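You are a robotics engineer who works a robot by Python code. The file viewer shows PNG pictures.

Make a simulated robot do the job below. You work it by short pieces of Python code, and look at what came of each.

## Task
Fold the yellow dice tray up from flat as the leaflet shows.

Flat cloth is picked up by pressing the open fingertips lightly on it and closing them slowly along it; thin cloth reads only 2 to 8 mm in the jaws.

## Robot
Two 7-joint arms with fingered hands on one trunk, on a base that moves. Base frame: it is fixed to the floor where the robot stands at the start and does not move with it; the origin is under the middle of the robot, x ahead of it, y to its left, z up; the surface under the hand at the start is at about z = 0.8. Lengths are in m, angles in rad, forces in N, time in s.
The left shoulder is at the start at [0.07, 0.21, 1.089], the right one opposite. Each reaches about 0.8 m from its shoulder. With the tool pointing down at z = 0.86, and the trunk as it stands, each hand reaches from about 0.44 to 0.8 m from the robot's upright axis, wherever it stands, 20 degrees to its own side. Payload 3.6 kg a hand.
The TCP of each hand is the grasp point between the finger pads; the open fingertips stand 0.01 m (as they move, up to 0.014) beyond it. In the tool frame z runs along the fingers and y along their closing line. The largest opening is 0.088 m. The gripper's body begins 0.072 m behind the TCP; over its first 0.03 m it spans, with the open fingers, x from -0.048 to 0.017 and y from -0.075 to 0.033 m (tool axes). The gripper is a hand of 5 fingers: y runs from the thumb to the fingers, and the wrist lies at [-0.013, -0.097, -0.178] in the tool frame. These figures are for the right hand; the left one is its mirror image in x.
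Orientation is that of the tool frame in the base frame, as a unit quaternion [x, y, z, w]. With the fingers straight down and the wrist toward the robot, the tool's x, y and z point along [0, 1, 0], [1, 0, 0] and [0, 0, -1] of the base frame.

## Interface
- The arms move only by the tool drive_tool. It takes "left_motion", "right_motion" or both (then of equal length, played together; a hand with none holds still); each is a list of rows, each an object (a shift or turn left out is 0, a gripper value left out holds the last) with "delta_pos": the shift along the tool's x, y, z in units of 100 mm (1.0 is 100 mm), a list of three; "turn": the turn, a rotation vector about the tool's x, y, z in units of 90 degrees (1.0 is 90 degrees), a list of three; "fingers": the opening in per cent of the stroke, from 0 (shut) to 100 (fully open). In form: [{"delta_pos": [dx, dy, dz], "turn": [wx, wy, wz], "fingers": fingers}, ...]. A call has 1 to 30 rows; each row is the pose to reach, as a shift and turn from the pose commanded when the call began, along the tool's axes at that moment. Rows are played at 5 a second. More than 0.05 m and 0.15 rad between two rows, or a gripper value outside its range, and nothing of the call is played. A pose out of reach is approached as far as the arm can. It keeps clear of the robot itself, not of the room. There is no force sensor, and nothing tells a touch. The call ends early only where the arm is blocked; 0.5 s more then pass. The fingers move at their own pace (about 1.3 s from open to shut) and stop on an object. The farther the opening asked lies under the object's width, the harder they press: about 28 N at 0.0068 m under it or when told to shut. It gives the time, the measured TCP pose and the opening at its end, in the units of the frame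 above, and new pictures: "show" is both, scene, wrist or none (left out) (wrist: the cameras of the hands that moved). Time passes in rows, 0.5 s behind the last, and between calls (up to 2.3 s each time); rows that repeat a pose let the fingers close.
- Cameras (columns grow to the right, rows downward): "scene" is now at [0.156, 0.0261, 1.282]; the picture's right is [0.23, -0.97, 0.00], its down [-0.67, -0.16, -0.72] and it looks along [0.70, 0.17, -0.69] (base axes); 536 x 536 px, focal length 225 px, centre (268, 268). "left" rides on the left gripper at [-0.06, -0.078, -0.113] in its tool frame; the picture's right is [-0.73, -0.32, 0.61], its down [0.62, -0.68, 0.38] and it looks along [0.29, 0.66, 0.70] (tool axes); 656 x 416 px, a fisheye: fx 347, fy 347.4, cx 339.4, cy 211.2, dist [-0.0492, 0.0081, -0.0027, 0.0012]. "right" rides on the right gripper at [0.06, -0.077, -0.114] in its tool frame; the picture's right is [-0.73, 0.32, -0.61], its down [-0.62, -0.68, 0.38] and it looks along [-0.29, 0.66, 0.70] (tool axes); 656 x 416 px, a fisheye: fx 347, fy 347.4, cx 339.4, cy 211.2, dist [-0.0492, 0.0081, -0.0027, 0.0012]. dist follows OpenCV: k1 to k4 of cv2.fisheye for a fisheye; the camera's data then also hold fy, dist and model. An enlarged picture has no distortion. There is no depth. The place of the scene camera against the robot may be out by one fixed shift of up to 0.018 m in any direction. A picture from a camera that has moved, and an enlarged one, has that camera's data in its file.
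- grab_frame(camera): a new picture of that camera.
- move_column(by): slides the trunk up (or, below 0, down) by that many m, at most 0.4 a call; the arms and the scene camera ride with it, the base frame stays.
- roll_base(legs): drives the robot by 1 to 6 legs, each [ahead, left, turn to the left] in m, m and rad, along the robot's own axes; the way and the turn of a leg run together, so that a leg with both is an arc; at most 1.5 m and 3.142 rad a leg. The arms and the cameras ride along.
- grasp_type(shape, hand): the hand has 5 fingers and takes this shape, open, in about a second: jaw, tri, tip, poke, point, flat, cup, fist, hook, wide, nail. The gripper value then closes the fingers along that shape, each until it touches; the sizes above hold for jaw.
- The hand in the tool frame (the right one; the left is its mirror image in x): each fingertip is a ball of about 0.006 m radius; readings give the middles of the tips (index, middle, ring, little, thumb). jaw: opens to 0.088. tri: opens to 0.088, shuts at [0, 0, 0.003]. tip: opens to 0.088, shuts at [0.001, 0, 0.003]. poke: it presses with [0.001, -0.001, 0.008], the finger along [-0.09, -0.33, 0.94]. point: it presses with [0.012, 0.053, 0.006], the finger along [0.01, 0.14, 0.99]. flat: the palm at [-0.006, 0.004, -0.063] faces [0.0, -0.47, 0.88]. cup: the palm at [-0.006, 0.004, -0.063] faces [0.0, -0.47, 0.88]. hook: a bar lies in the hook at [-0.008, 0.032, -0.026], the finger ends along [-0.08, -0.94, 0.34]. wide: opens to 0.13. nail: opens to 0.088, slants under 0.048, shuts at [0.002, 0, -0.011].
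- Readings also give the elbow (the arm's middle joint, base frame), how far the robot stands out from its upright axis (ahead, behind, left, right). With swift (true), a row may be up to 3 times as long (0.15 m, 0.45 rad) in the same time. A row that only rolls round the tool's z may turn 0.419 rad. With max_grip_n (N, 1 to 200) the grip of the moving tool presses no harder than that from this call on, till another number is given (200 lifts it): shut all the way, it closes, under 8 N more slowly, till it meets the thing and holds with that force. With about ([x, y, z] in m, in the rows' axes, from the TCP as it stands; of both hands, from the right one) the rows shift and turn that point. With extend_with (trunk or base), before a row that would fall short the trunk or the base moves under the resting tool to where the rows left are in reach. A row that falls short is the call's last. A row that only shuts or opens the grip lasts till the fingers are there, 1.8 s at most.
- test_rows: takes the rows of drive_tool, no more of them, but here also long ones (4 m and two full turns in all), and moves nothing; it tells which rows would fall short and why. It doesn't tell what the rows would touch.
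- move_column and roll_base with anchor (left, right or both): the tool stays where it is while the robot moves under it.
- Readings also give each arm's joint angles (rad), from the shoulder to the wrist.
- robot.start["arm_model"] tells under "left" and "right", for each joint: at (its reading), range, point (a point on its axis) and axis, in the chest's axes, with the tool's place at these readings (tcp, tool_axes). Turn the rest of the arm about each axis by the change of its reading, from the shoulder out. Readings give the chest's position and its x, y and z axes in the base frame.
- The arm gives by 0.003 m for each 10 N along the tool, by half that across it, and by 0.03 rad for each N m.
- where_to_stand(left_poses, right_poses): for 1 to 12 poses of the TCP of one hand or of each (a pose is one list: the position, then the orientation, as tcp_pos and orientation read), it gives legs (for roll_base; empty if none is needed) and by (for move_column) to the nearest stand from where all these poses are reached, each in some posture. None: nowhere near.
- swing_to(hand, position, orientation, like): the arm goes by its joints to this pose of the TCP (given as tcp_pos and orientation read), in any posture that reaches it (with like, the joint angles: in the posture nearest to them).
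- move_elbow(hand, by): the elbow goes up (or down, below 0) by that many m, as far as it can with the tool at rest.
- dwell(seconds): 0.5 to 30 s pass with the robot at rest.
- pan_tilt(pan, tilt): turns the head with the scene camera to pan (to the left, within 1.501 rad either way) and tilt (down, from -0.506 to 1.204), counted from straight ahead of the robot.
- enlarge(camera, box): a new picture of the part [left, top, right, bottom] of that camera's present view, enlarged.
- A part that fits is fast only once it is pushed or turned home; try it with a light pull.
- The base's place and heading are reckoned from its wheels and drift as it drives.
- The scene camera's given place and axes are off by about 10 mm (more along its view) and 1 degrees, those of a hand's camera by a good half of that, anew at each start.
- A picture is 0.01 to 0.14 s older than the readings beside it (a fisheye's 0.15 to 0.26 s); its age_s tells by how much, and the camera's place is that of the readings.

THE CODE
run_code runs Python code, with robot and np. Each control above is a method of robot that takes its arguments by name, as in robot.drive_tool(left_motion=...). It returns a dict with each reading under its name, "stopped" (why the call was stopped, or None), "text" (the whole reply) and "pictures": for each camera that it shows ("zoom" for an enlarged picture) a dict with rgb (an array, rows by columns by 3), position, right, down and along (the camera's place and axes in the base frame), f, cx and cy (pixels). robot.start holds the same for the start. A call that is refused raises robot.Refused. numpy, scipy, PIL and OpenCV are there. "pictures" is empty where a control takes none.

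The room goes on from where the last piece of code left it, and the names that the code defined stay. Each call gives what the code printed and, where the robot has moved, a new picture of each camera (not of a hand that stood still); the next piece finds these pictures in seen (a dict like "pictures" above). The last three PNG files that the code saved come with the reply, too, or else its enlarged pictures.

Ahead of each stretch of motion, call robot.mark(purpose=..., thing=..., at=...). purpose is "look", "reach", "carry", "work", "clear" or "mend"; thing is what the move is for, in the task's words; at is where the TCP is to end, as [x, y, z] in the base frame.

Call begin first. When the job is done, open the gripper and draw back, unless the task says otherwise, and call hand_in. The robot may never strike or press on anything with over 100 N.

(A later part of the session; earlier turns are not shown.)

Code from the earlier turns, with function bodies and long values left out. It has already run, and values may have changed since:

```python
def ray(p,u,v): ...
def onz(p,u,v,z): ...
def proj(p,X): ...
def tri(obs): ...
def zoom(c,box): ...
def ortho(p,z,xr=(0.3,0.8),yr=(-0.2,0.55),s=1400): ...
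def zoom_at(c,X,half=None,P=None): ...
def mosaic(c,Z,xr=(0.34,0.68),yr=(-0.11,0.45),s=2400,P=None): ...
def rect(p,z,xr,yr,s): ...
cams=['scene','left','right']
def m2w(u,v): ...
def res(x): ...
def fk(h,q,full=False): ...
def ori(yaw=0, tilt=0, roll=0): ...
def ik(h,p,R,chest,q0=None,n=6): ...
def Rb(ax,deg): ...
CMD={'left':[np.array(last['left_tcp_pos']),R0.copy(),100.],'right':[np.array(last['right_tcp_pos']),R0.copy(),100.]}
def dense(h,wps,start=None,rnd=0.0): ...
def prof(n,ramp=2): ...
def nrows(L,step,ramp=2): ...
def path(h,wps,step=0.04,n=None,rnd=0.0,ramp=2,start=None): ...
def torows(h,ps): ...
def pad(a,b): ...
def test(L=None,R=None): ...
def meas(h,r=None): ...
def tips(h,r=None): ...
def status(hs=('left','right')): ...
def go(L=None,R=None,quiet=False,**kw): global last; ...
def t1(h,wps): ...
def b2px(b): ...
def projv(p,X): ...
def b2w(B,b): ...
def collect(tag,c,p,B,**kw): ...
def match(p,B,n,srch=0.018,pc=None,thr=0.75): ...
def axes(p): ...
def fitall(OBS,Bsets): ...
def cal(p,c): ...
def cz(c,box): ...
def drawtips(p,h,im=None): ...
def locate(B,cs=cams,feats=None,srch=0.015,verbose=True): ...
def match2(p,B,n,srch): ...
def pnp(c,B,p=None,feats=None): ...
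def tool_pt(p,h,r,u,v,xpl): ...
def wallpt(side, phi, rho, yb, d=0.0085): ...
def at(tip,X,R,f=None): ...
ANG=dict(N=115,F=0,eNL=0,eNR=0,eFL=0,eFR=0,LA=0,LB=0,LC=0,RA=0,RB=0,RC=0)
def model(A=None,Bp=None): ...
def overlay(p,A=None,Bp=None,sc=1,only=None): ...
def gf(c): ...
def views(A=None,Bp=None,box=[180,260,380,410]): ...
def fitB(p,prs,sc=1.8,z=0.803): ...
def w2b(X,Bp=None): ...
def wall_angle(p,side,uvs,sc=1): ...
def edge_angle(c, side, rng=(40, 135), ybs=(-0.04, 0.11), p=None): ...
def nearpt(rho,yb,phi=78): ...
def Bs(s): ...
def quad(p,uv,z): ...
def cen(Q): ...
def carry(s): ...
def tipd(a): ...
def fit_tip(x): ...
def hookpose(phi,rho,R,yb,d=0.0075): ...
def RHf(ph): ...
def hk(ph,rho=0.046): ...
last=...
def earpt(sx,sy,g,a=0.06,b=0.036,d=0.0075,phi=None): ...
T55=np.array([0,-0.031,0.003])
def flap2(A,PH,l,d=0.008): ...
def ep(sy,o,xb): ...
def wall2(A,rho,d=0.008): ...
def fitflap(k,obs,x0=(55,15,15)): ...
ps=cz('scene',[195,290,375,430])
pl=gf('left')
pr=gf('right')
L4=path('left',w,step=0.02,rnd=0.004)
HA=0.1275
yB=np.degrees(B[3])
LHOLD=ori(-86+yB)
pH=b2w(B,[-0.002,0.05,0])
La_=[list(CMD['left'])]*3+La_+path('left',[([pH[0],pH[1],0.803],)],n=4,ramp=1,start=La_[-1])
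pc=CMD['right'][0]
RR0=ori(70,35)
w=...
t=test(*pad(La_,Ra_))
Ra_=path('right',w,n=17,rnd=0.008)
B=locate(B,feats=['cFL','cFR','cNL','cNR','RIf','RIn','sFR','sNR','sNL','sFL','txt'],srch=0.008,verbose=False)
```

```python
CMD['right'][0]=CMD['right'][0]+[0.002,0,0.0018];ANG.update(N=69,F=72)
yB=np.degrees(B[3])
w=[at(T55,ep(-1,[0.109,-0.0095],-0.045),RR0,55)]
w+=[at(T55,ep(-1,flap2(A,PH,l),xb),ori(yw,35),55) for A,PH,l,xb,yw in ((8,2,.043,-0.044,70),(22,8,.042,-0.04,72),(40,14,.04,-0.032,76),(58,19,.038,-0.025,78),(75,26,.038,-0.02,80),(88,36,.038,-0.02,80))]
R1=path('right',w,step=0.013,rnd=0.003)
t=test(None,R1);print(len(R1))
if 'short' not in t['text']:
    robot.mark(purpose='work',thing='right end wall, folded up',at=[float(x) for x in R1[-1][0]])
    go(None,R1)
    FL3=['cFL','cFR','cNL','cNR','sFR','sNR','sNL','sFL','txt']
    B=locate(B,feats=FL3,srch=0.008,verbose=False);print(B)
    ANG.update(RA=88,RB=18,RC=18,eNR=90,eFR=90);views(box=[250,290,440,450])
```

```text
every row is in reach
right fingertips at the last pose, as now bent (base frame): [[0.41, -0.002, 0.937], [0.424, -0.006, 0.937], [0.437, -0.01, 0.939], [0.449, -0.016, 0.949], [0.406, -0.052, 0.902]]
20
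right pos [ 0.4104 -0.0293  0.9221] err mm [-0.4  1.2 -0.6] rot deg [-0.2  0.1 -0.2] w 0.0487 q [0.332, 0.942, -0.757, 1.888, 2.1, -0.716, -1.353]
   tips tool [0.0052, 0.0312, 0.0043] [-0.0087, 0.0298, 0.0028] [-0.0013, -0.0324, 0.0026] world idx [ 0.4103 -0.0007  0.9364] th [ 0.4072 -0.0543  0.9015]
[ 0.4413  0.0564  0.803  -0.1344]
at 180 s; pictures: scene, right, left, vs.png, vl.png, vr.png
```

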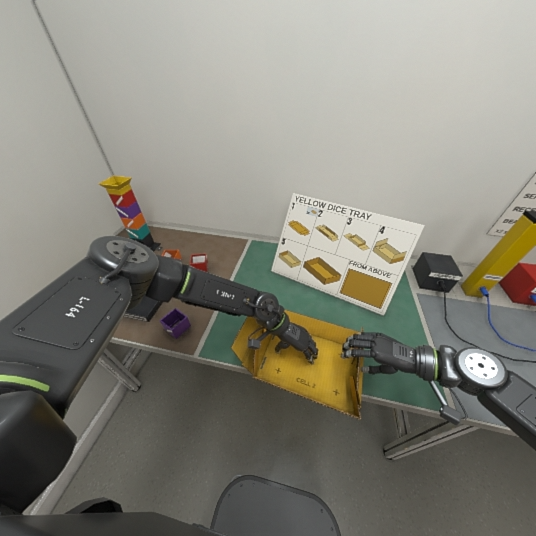

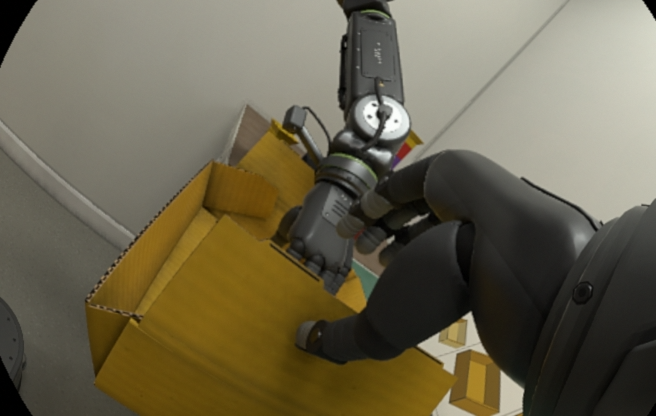

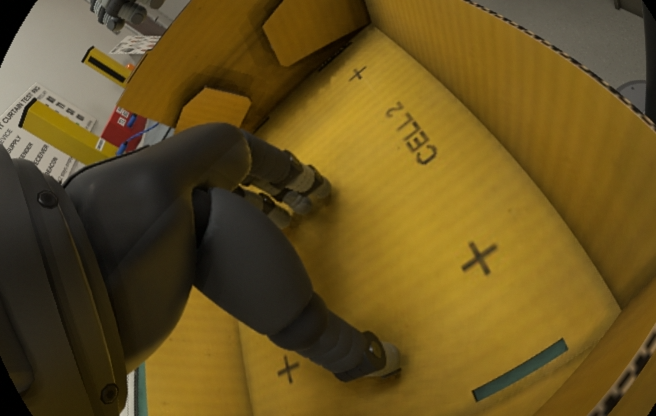

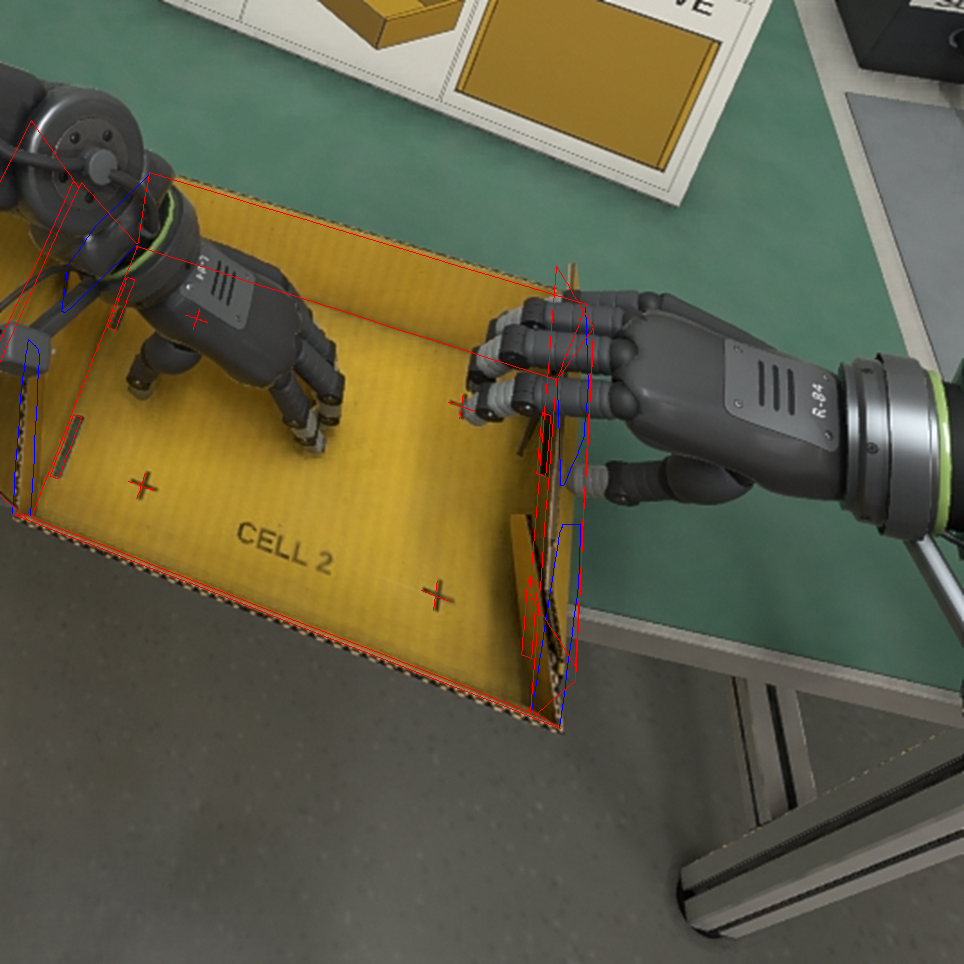

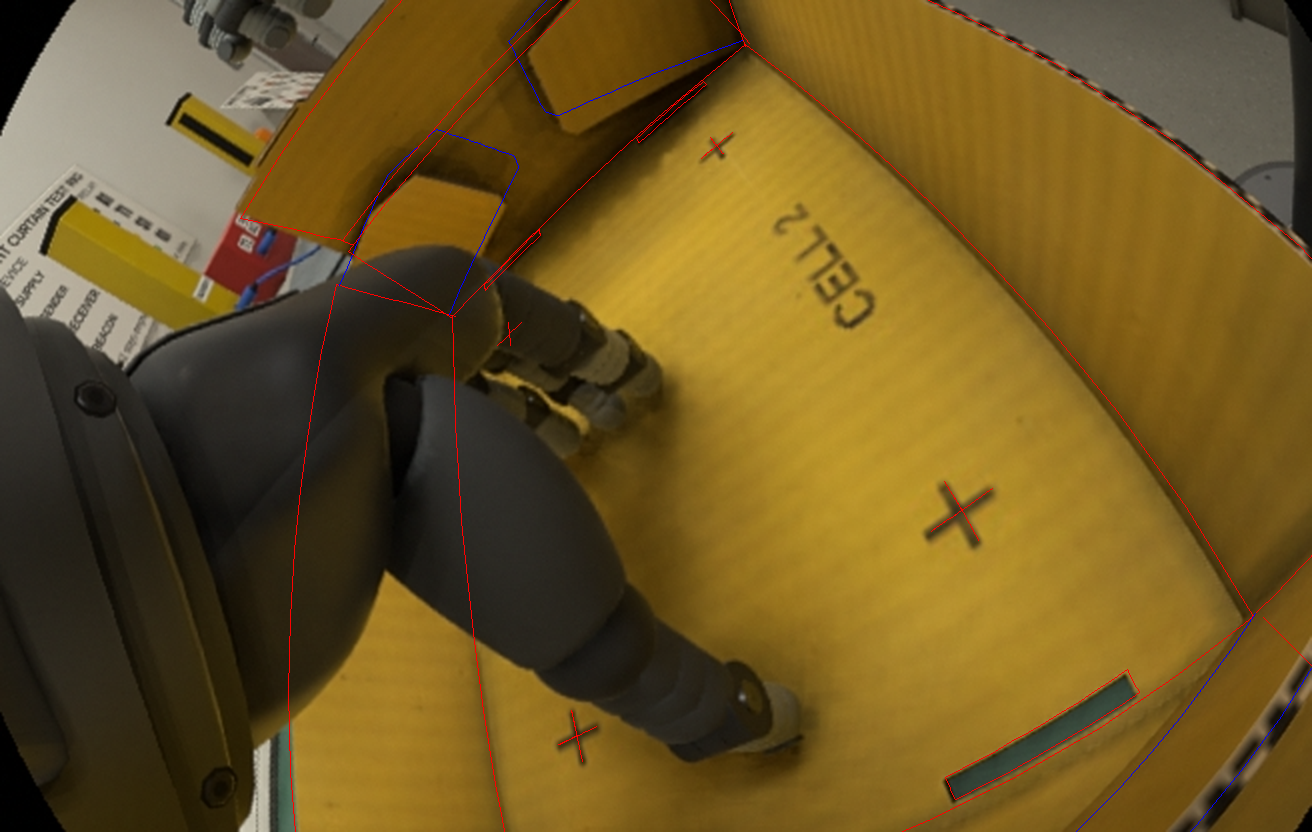

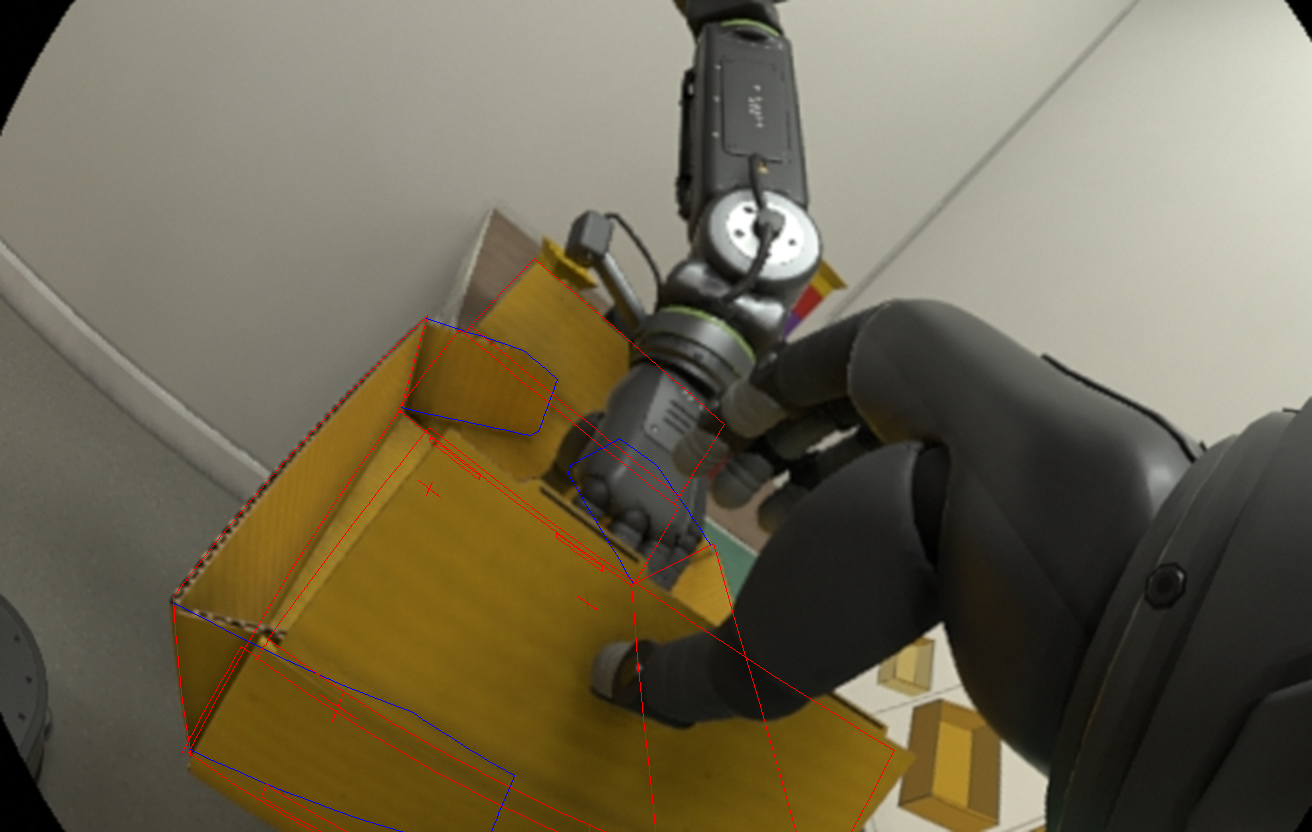

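```python
yB=np.degrees(B[3])
def fpose(sy,F,tilt,f,xb=-0.006,yw=None):
    R=ori(yw if yw is not None else -sy*90+yB,tilt)
    return (ep(sy,F,xb)-R@np.array([0,0.0065+0.0435*f/100,0.003]),R,f)
def ftpose(sy,F,T,xb=-0.006):
    d=F-T;tilt=np.degrees(np.arctan2(d[1],-d[0]));f=(np.linalg.norm(d)-0.013)/0.087*100
    return fpose(sy,F,tilt,f,xb),round(tilt,1),round(f,1)
def quant(ps,f0):
    out=[]
    for i,(p,R,f) in enumerate(ps):
        if abs(f-f0)>=4 : f0=f
        out.append([p,R,f0])
    return out
def rollA(sy,A0,P0_):
    w=[fpose(sy,flap2(A0,P0_,.040),35,100),fpose(sy,flap2(63,P0_+6,.040),35,100),fpose(sy,flap2(75,24,.041),36,96),fpose(sy,flap2(82,42,.042),38,82),fpose(sy,flap2(84,64,.043),40,65)]
    a,t_,f_=ftpose(sy,flap2(85,90,.044),wall2(85,0.042));print(t_,f_)
    return w+[a]
w=[at(T55,ep(-1,flap2(A,PH,l),-0.018),ori(80,35),55) for A,PH,l in ((76,20,.04),(62,12,.044),(50,6,.05))]
w+=[fpose(-1,np.array([0.07,0.119]),35,78,-0.01),fpose(-1,np.array([0.098,0.102]),35,100),fpose(-1,np.array([0.094,0.079]),35,100)]
R2=quant(path('right',w,step=0.024,rnd=0.005),55);R2[-1][2]=100
R3=quant(path('right',rollA(-1,50,4),step=0.012,rnd=0.003,start=R2[-1]),100)
print(len(R2),len(R3),[round(r[2]) for r in R2+R3]);t=test(None,(R2+R3)[1::2])
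if 'short' not in t['text']:
    robot.mark(purpose='reach',thing='right inner wall, with the fingers on its outer face',at=[float(x) for x in R2[-1][0]])
    go(None,R2)
    ANG.update(RA=50,RB=2,RC=2,eNR=80,eFR=79);views(box=[250,290,440,450])
```

```text
32.7 58.1
11 18 [55, 55, 55, 55, 55, 66, 76, 88, 100, 100, 100, 100, 100, 100, 100, 100, 100, 100, 100, 93, 88, 83, 76, 68, 64, 64, 64, 59, 59]
every row is in reach
right fingertips at the last pose, as now bent (base frame): [[0.418, -0.028, 0.877], [0.432, -0.031, 0.877], [0.446, -0.035, 0.879], [0.458, -0.04, 0.889], [0.416, -0.081, 0.844]]
right pos [ 0.4009 -0.2059  0.8549] err mm [ 0.9 -1.3  0.6] rot deg [ 0.4 -0.1 -0.6] w 0.0813 q [0.159, 1.009, -0.532, 1.384, 2.414, -1.223, -1.885]
   tips tool [0.0051, 0.0496, 0.0019] [-0.0087, 0.0497, 0.0023] [-0.0001, -0.0499, 0.0009] world idx [ 0.4019 -0.1641  0.8821] th [ 0.3952 -0.2457  0.8253]
at 186 s; pictures: scene, right, vs.png, vl.png, vr.png
```

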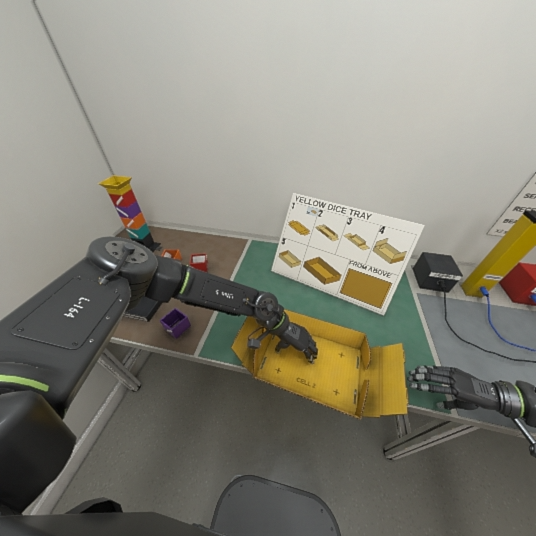

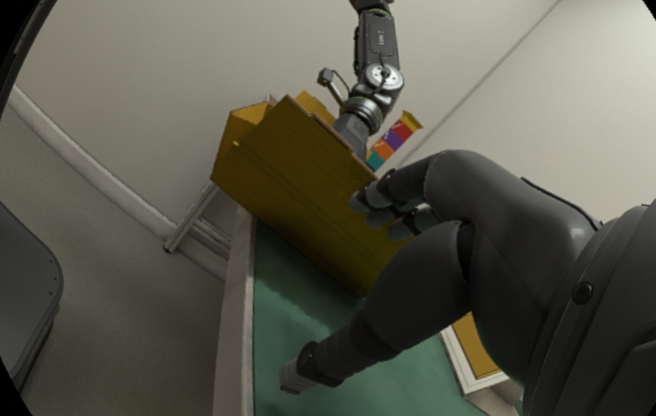

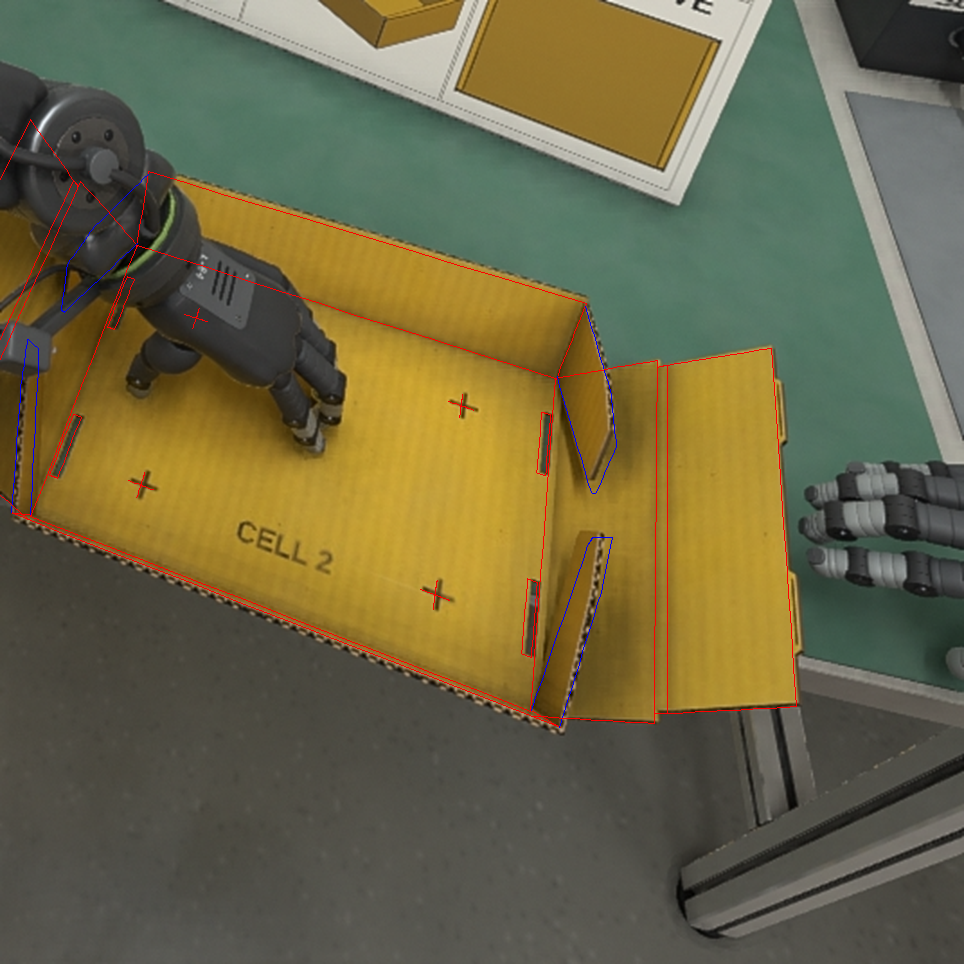

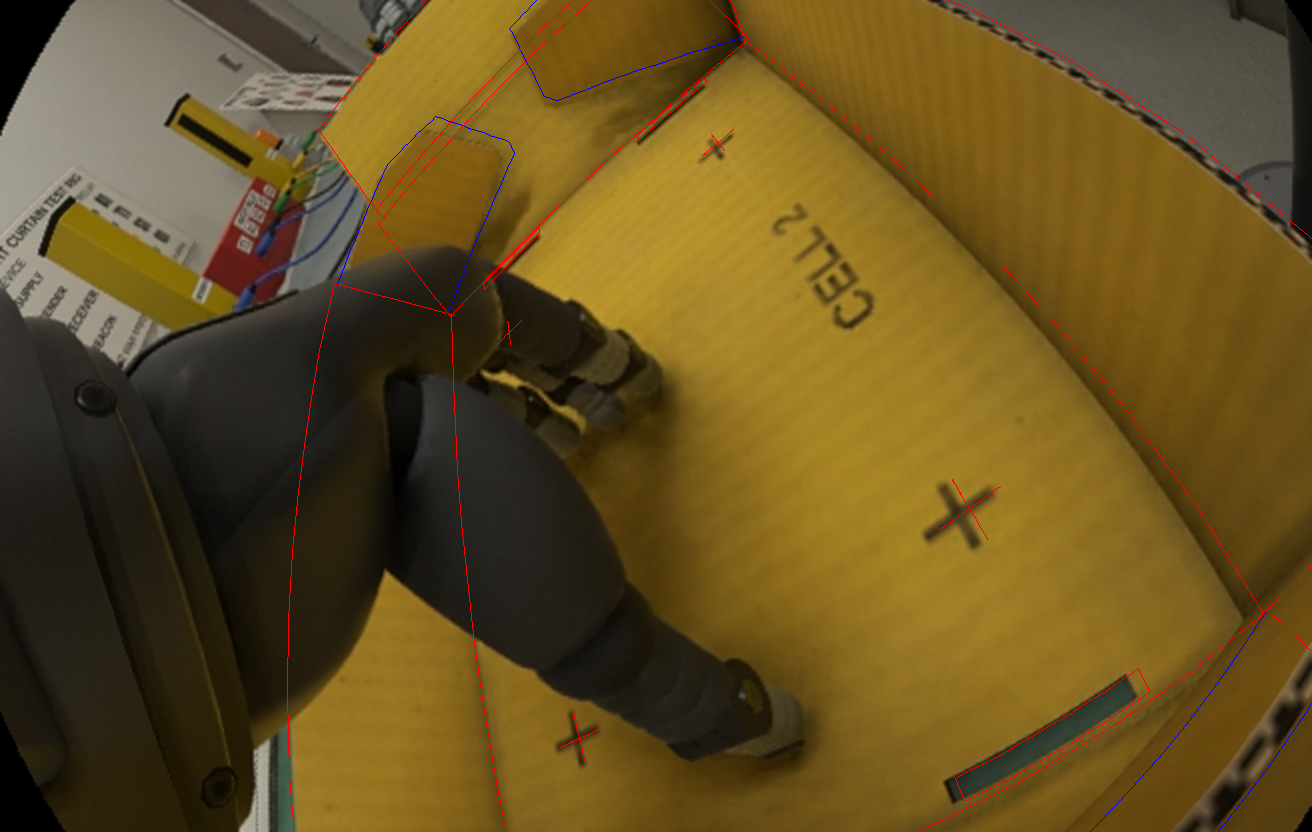

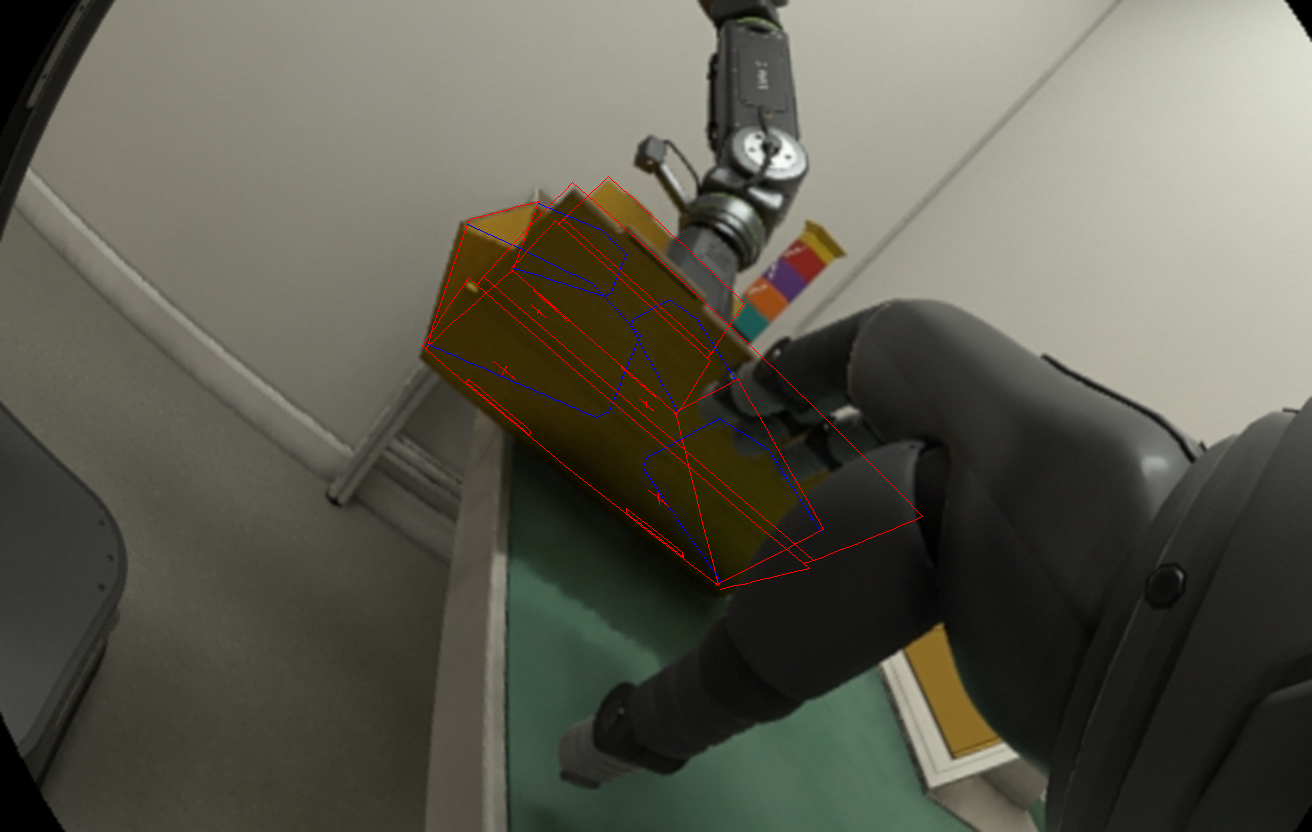

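```python
robot.mark(purpose='work',thing='right inner wall, rolled over the ears and into its slots',at=[0.42,-0.068,0.828])
Lp=path('left',[(CMD['left'][0]+[0,0,-0.0015],)],n=2,ramp=0)
go(Lp,R3)
B=locate(B,feats=FL3,srch=0.008,verbose=False);print(B)
print(w2b(tips('right')))
ANG.update(RA=85,RB=45,RC=45,eNR=90,eFR=90,N=76,F=77);views(box=[270,300,420,440])
```

```text
left pos [0.4495 0.1029 0.8118] err mm [ 2.2 -1.6 10.3] rot deg [-1.4 -0.3  0.2] w 0.079 q [1.361, 0.482, -2.112, 1.504, -0.986, 0.435, 2.016]
   tips tool [-0.0049, 0.0498, 0.0016] [0.0095, 0.0498, 0.0026] [0.0001, -0.0458, 0.0011] world idx [0.4414 0.0535 0.8114] th [0.4525 0.1486 0.8096]
right pos [ 0.4176 -0.055   0.8616] err mm [-2.5  0.8 -0.7] rot deg [ 0.5  0.  -0.2] w 0.0506 q [0.311, 0.855, -0.747, 1.648, 2.15, -0.866, -1.562]
   tips tool [0.0057, 0.0324, 0.0034] [-0.0081, 0.0309, 0.0032] [0.0006, -0.0325, 0.0016] world idx [ 0.4159 -0.0255  0.8765] th [ 0.4134 -0.081   0.8425]
[ 0.4417  0.0557  0.803  -0.1438]
[[-0.0138 -0.0841  0.0735]
 [-0.     -0.0853  0.0728]
 [ 0.015  -0.0859  0.077 ]
 [ 0.0267 -0.0924  0.0825]
 [-0.0084 -0.1393  0.0395]]
at 192 s; pictures: scene, right, vs.png, vl.png, vr.png
```

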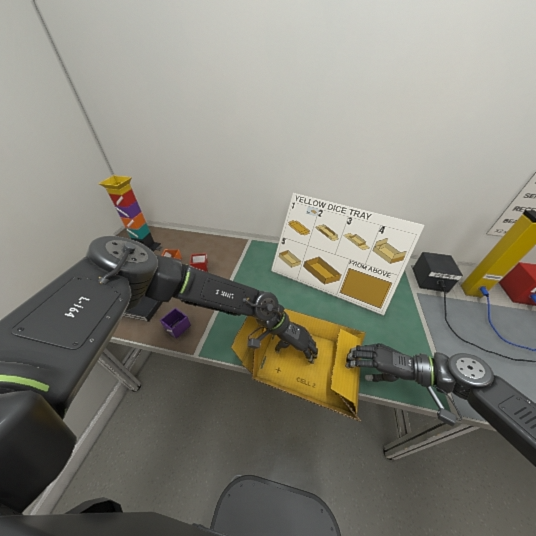

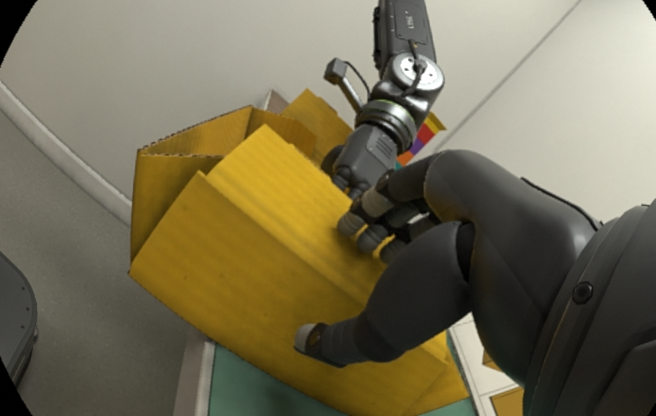

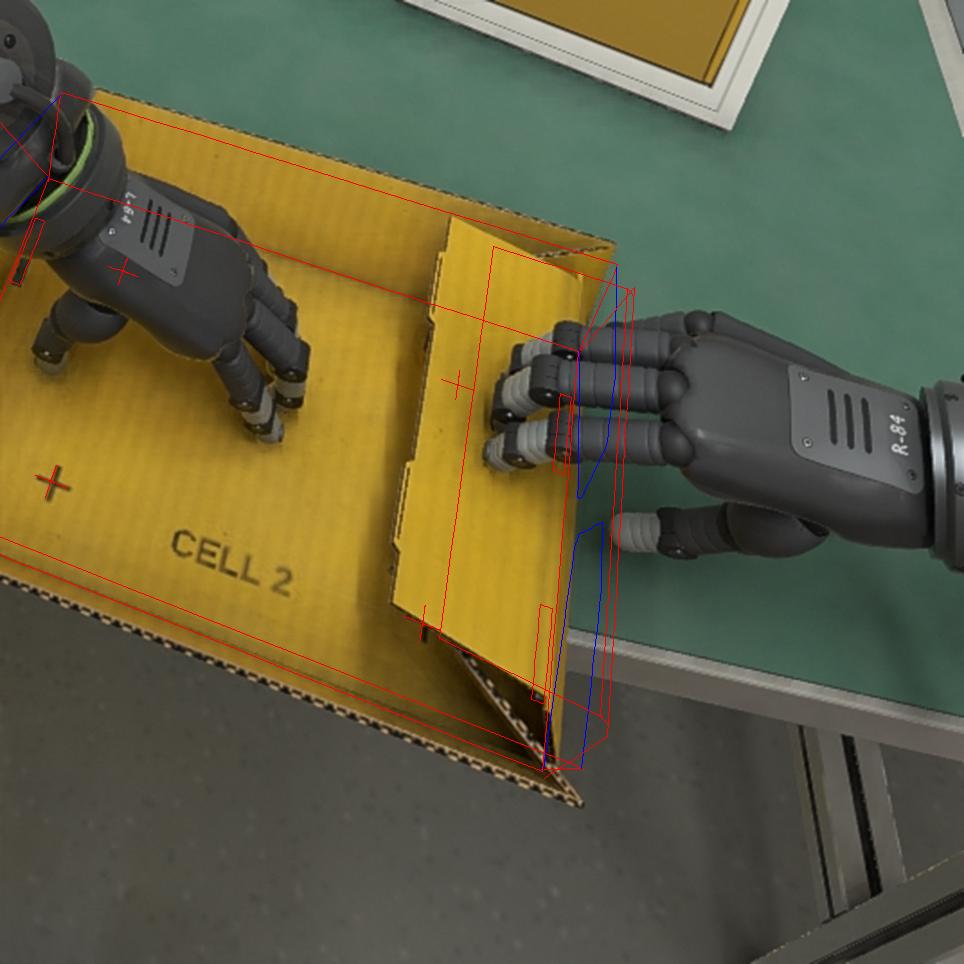

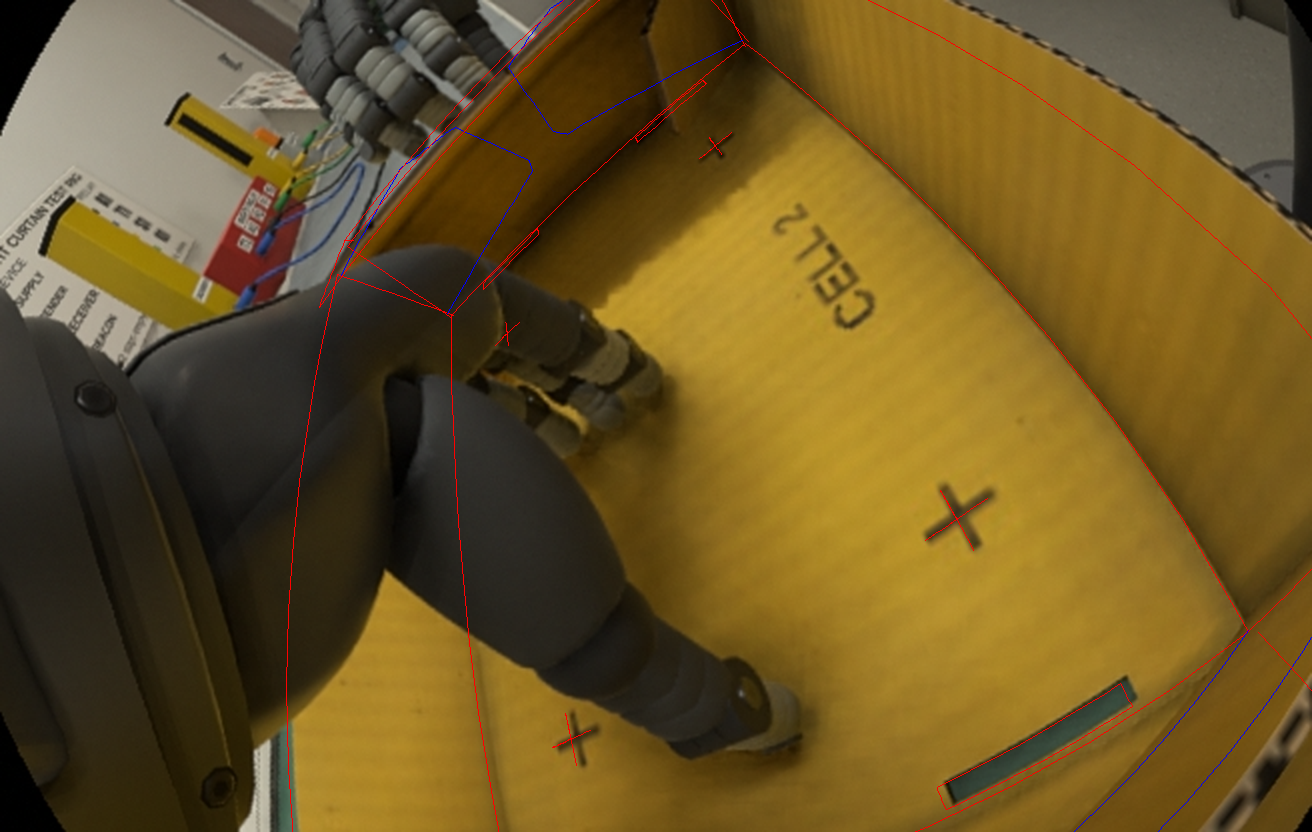

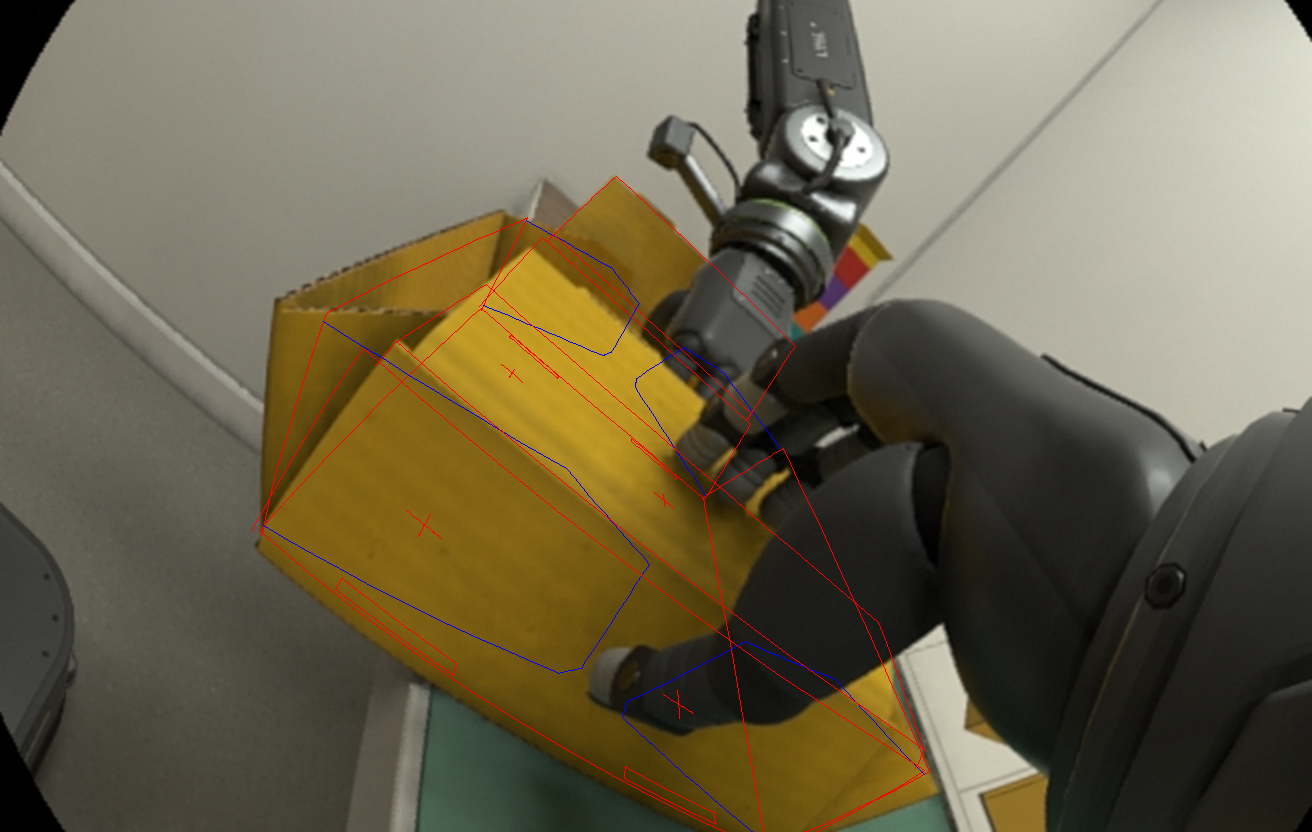

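```python
ps=cz('scene',[270,300,420,440]);pl=gf('left');pr=gf('right')
x=fitflap('R',[(ps,1.8,'C',2,(452,215)),(ps,1.8,'C',1,(393,602)),(ps,1.8,'A',1,(548,710)),(ps,1.8,'A',2,(582,277)),(pr,2,'C',1,(533,246)),(pr,2,'A',1,(398,343))],x0=(98,33,33))
def contact(sy,X,A,PH):
    b=w2b(X);q=np.array([sy*b[1]-HA,b[2]+0.0015])-flap2(A,PH,0,0);c=np.radians(A+PH)
    return q@[np.cos(c),np.sin(c)],q@[np.sin(c),-np.cos(c)]
for X in tips('right')[:3]: print(contact(-1,X,x[0],x[1]+x[2]))
ANG.update(N=63,F=68,eNR=125,eFR=125);views(box=[270,300,420,440])
```

```text
[105.4  29.   25.6] [ 0.4  2.2  1.5 -0.1  2.2 -3.4  2.3 -0.6 -1.3 -2.  -1.7 -1.3 -6. ]
(np.float64(0.026800857038071346), np.float64(0.004518372926624574))
(np.float64(0.02537101560835834), np.float64(0.004324367282961725))
(np.float64(0.02621999511427499), np.float64(0.008458402023982126))
at 195 s; pictures: vs.png, vl.png, vr.png
```

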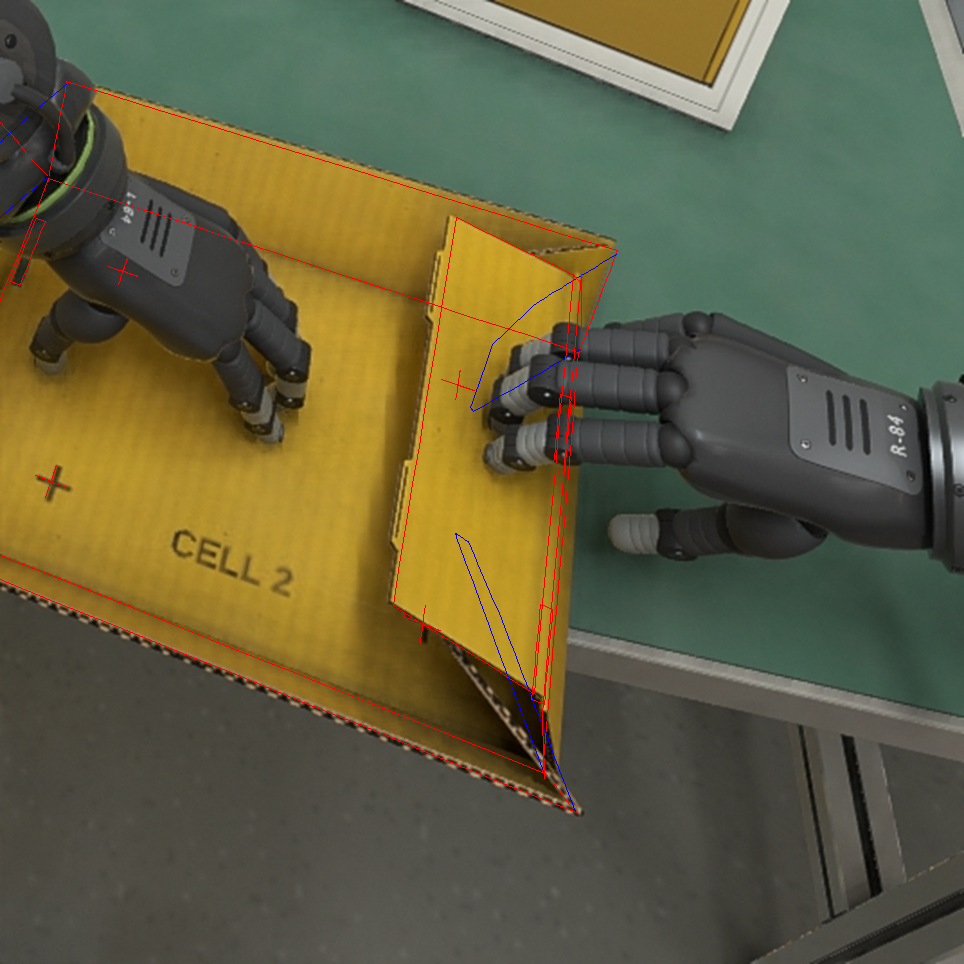

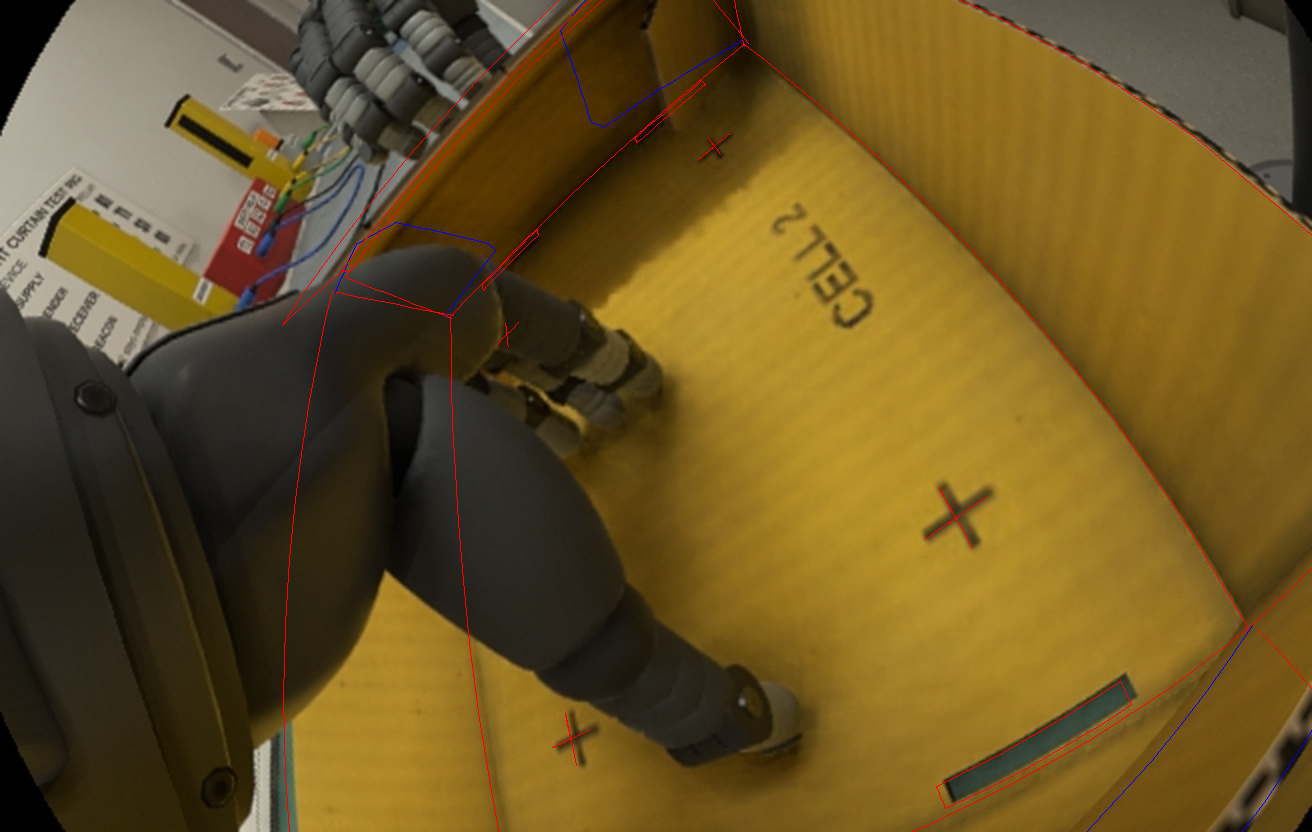

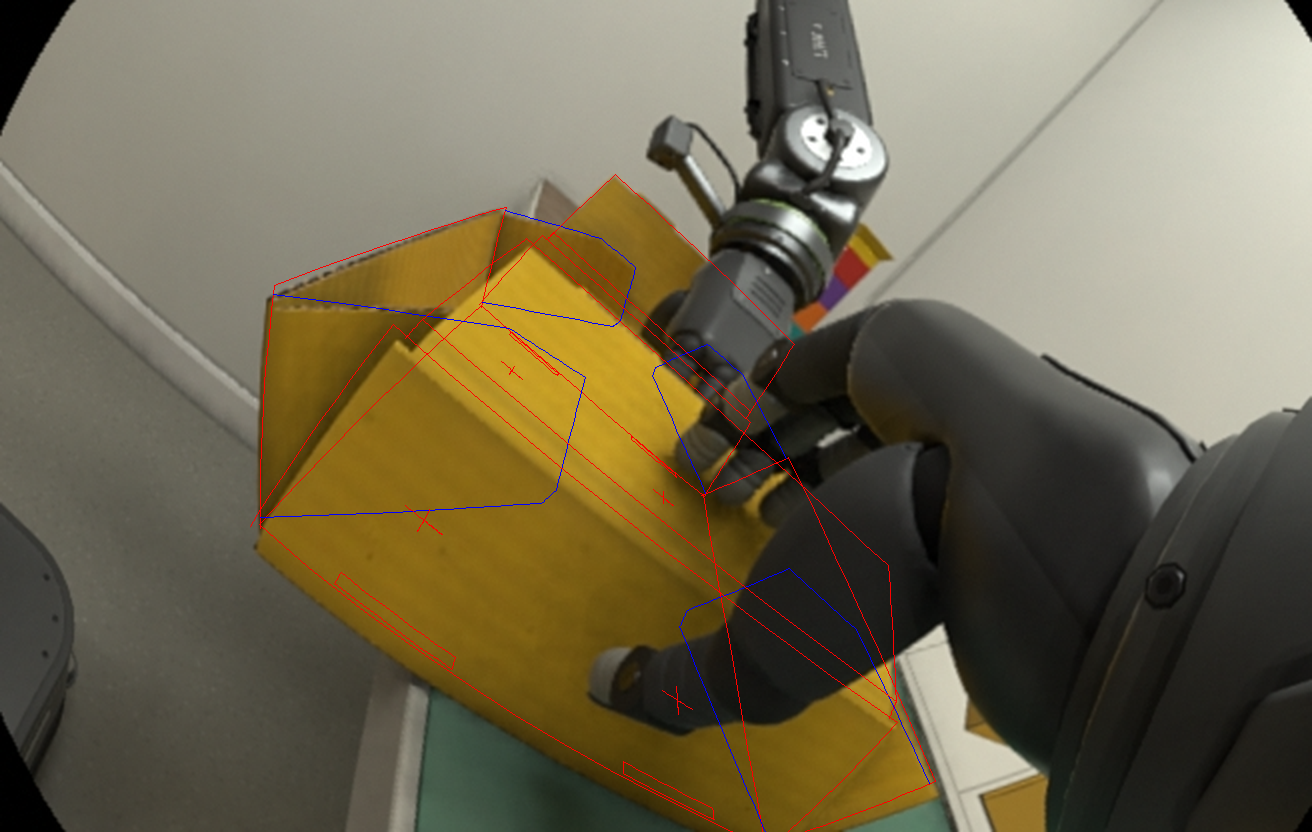

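```python
import inspect
views(box=[270,300,420,440])
print(last['text'])
```

```text
t: 190.2
left_tcp_pos: [0.4495, 0.1029, 0.8118]
left_orientation: [0.999, -0.032, 0.003, 0.012]
left_gripper_width: 0.079
left_shape: jaw
left_fingertips: [[-0.0049, 0.0498, 0.0016], [0.0095, 0.0498, 0.0026], [0.0247, 0.05, 0.0012], [0.0362, 0.0479, -0.0163], [0.0001, -0.0458, 0.0011]]
left_joint angles: [1.361, 0.482, -2.112, 1.504, -0.986, 0.435, 2.016]
left_elbow: [0.3457, 0.3961, 1.164]
right_tcp_pos: [0.4176, -0.055, 0.8616]
right_orientation: [0.066, 0.956, 0.285, 0.019]
right_gripper_width: 0.0506
right_shape: jaw
right_fingertips: [[0.0057, 0.0324, 0.0034], [-0.0081, 0.0309, 0.0032], [-0.0231, 0.0326, -0.0007], [-0.0348, 0.0302, -0.0089], [0.0006, -0.0325, 0.0016]]
right_joint angles: [0.311, 0.855, -0.747, 1.648, 2.15, -0.866, -1.562]
right_elbow: [0.158, -0.3597, 1.0401]
left joints allow a turn about the tool's z of: [1.745, -0.349]
right joints allow a turn about the tool's z of: [0.698, -2.269]
trunk travel left (down, up): [-0.775, 0.165]
robot x, y, heading: [-0.0005, 0.0708, -0.001]
stands out: [0.521, 0.267, 0.407, 0.507]
chest position: [0.0005, 0.069, 1.2398]
chest axes: [[1.0, -0.0008, 0.0], [0.0008, 1.0, 0.0005], [0.0, -0.0005, 1.0]]
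head pan, tilt: [0.232, 0.759]
at 199 s; pictures: vs.png, vl.png, vr.png
```

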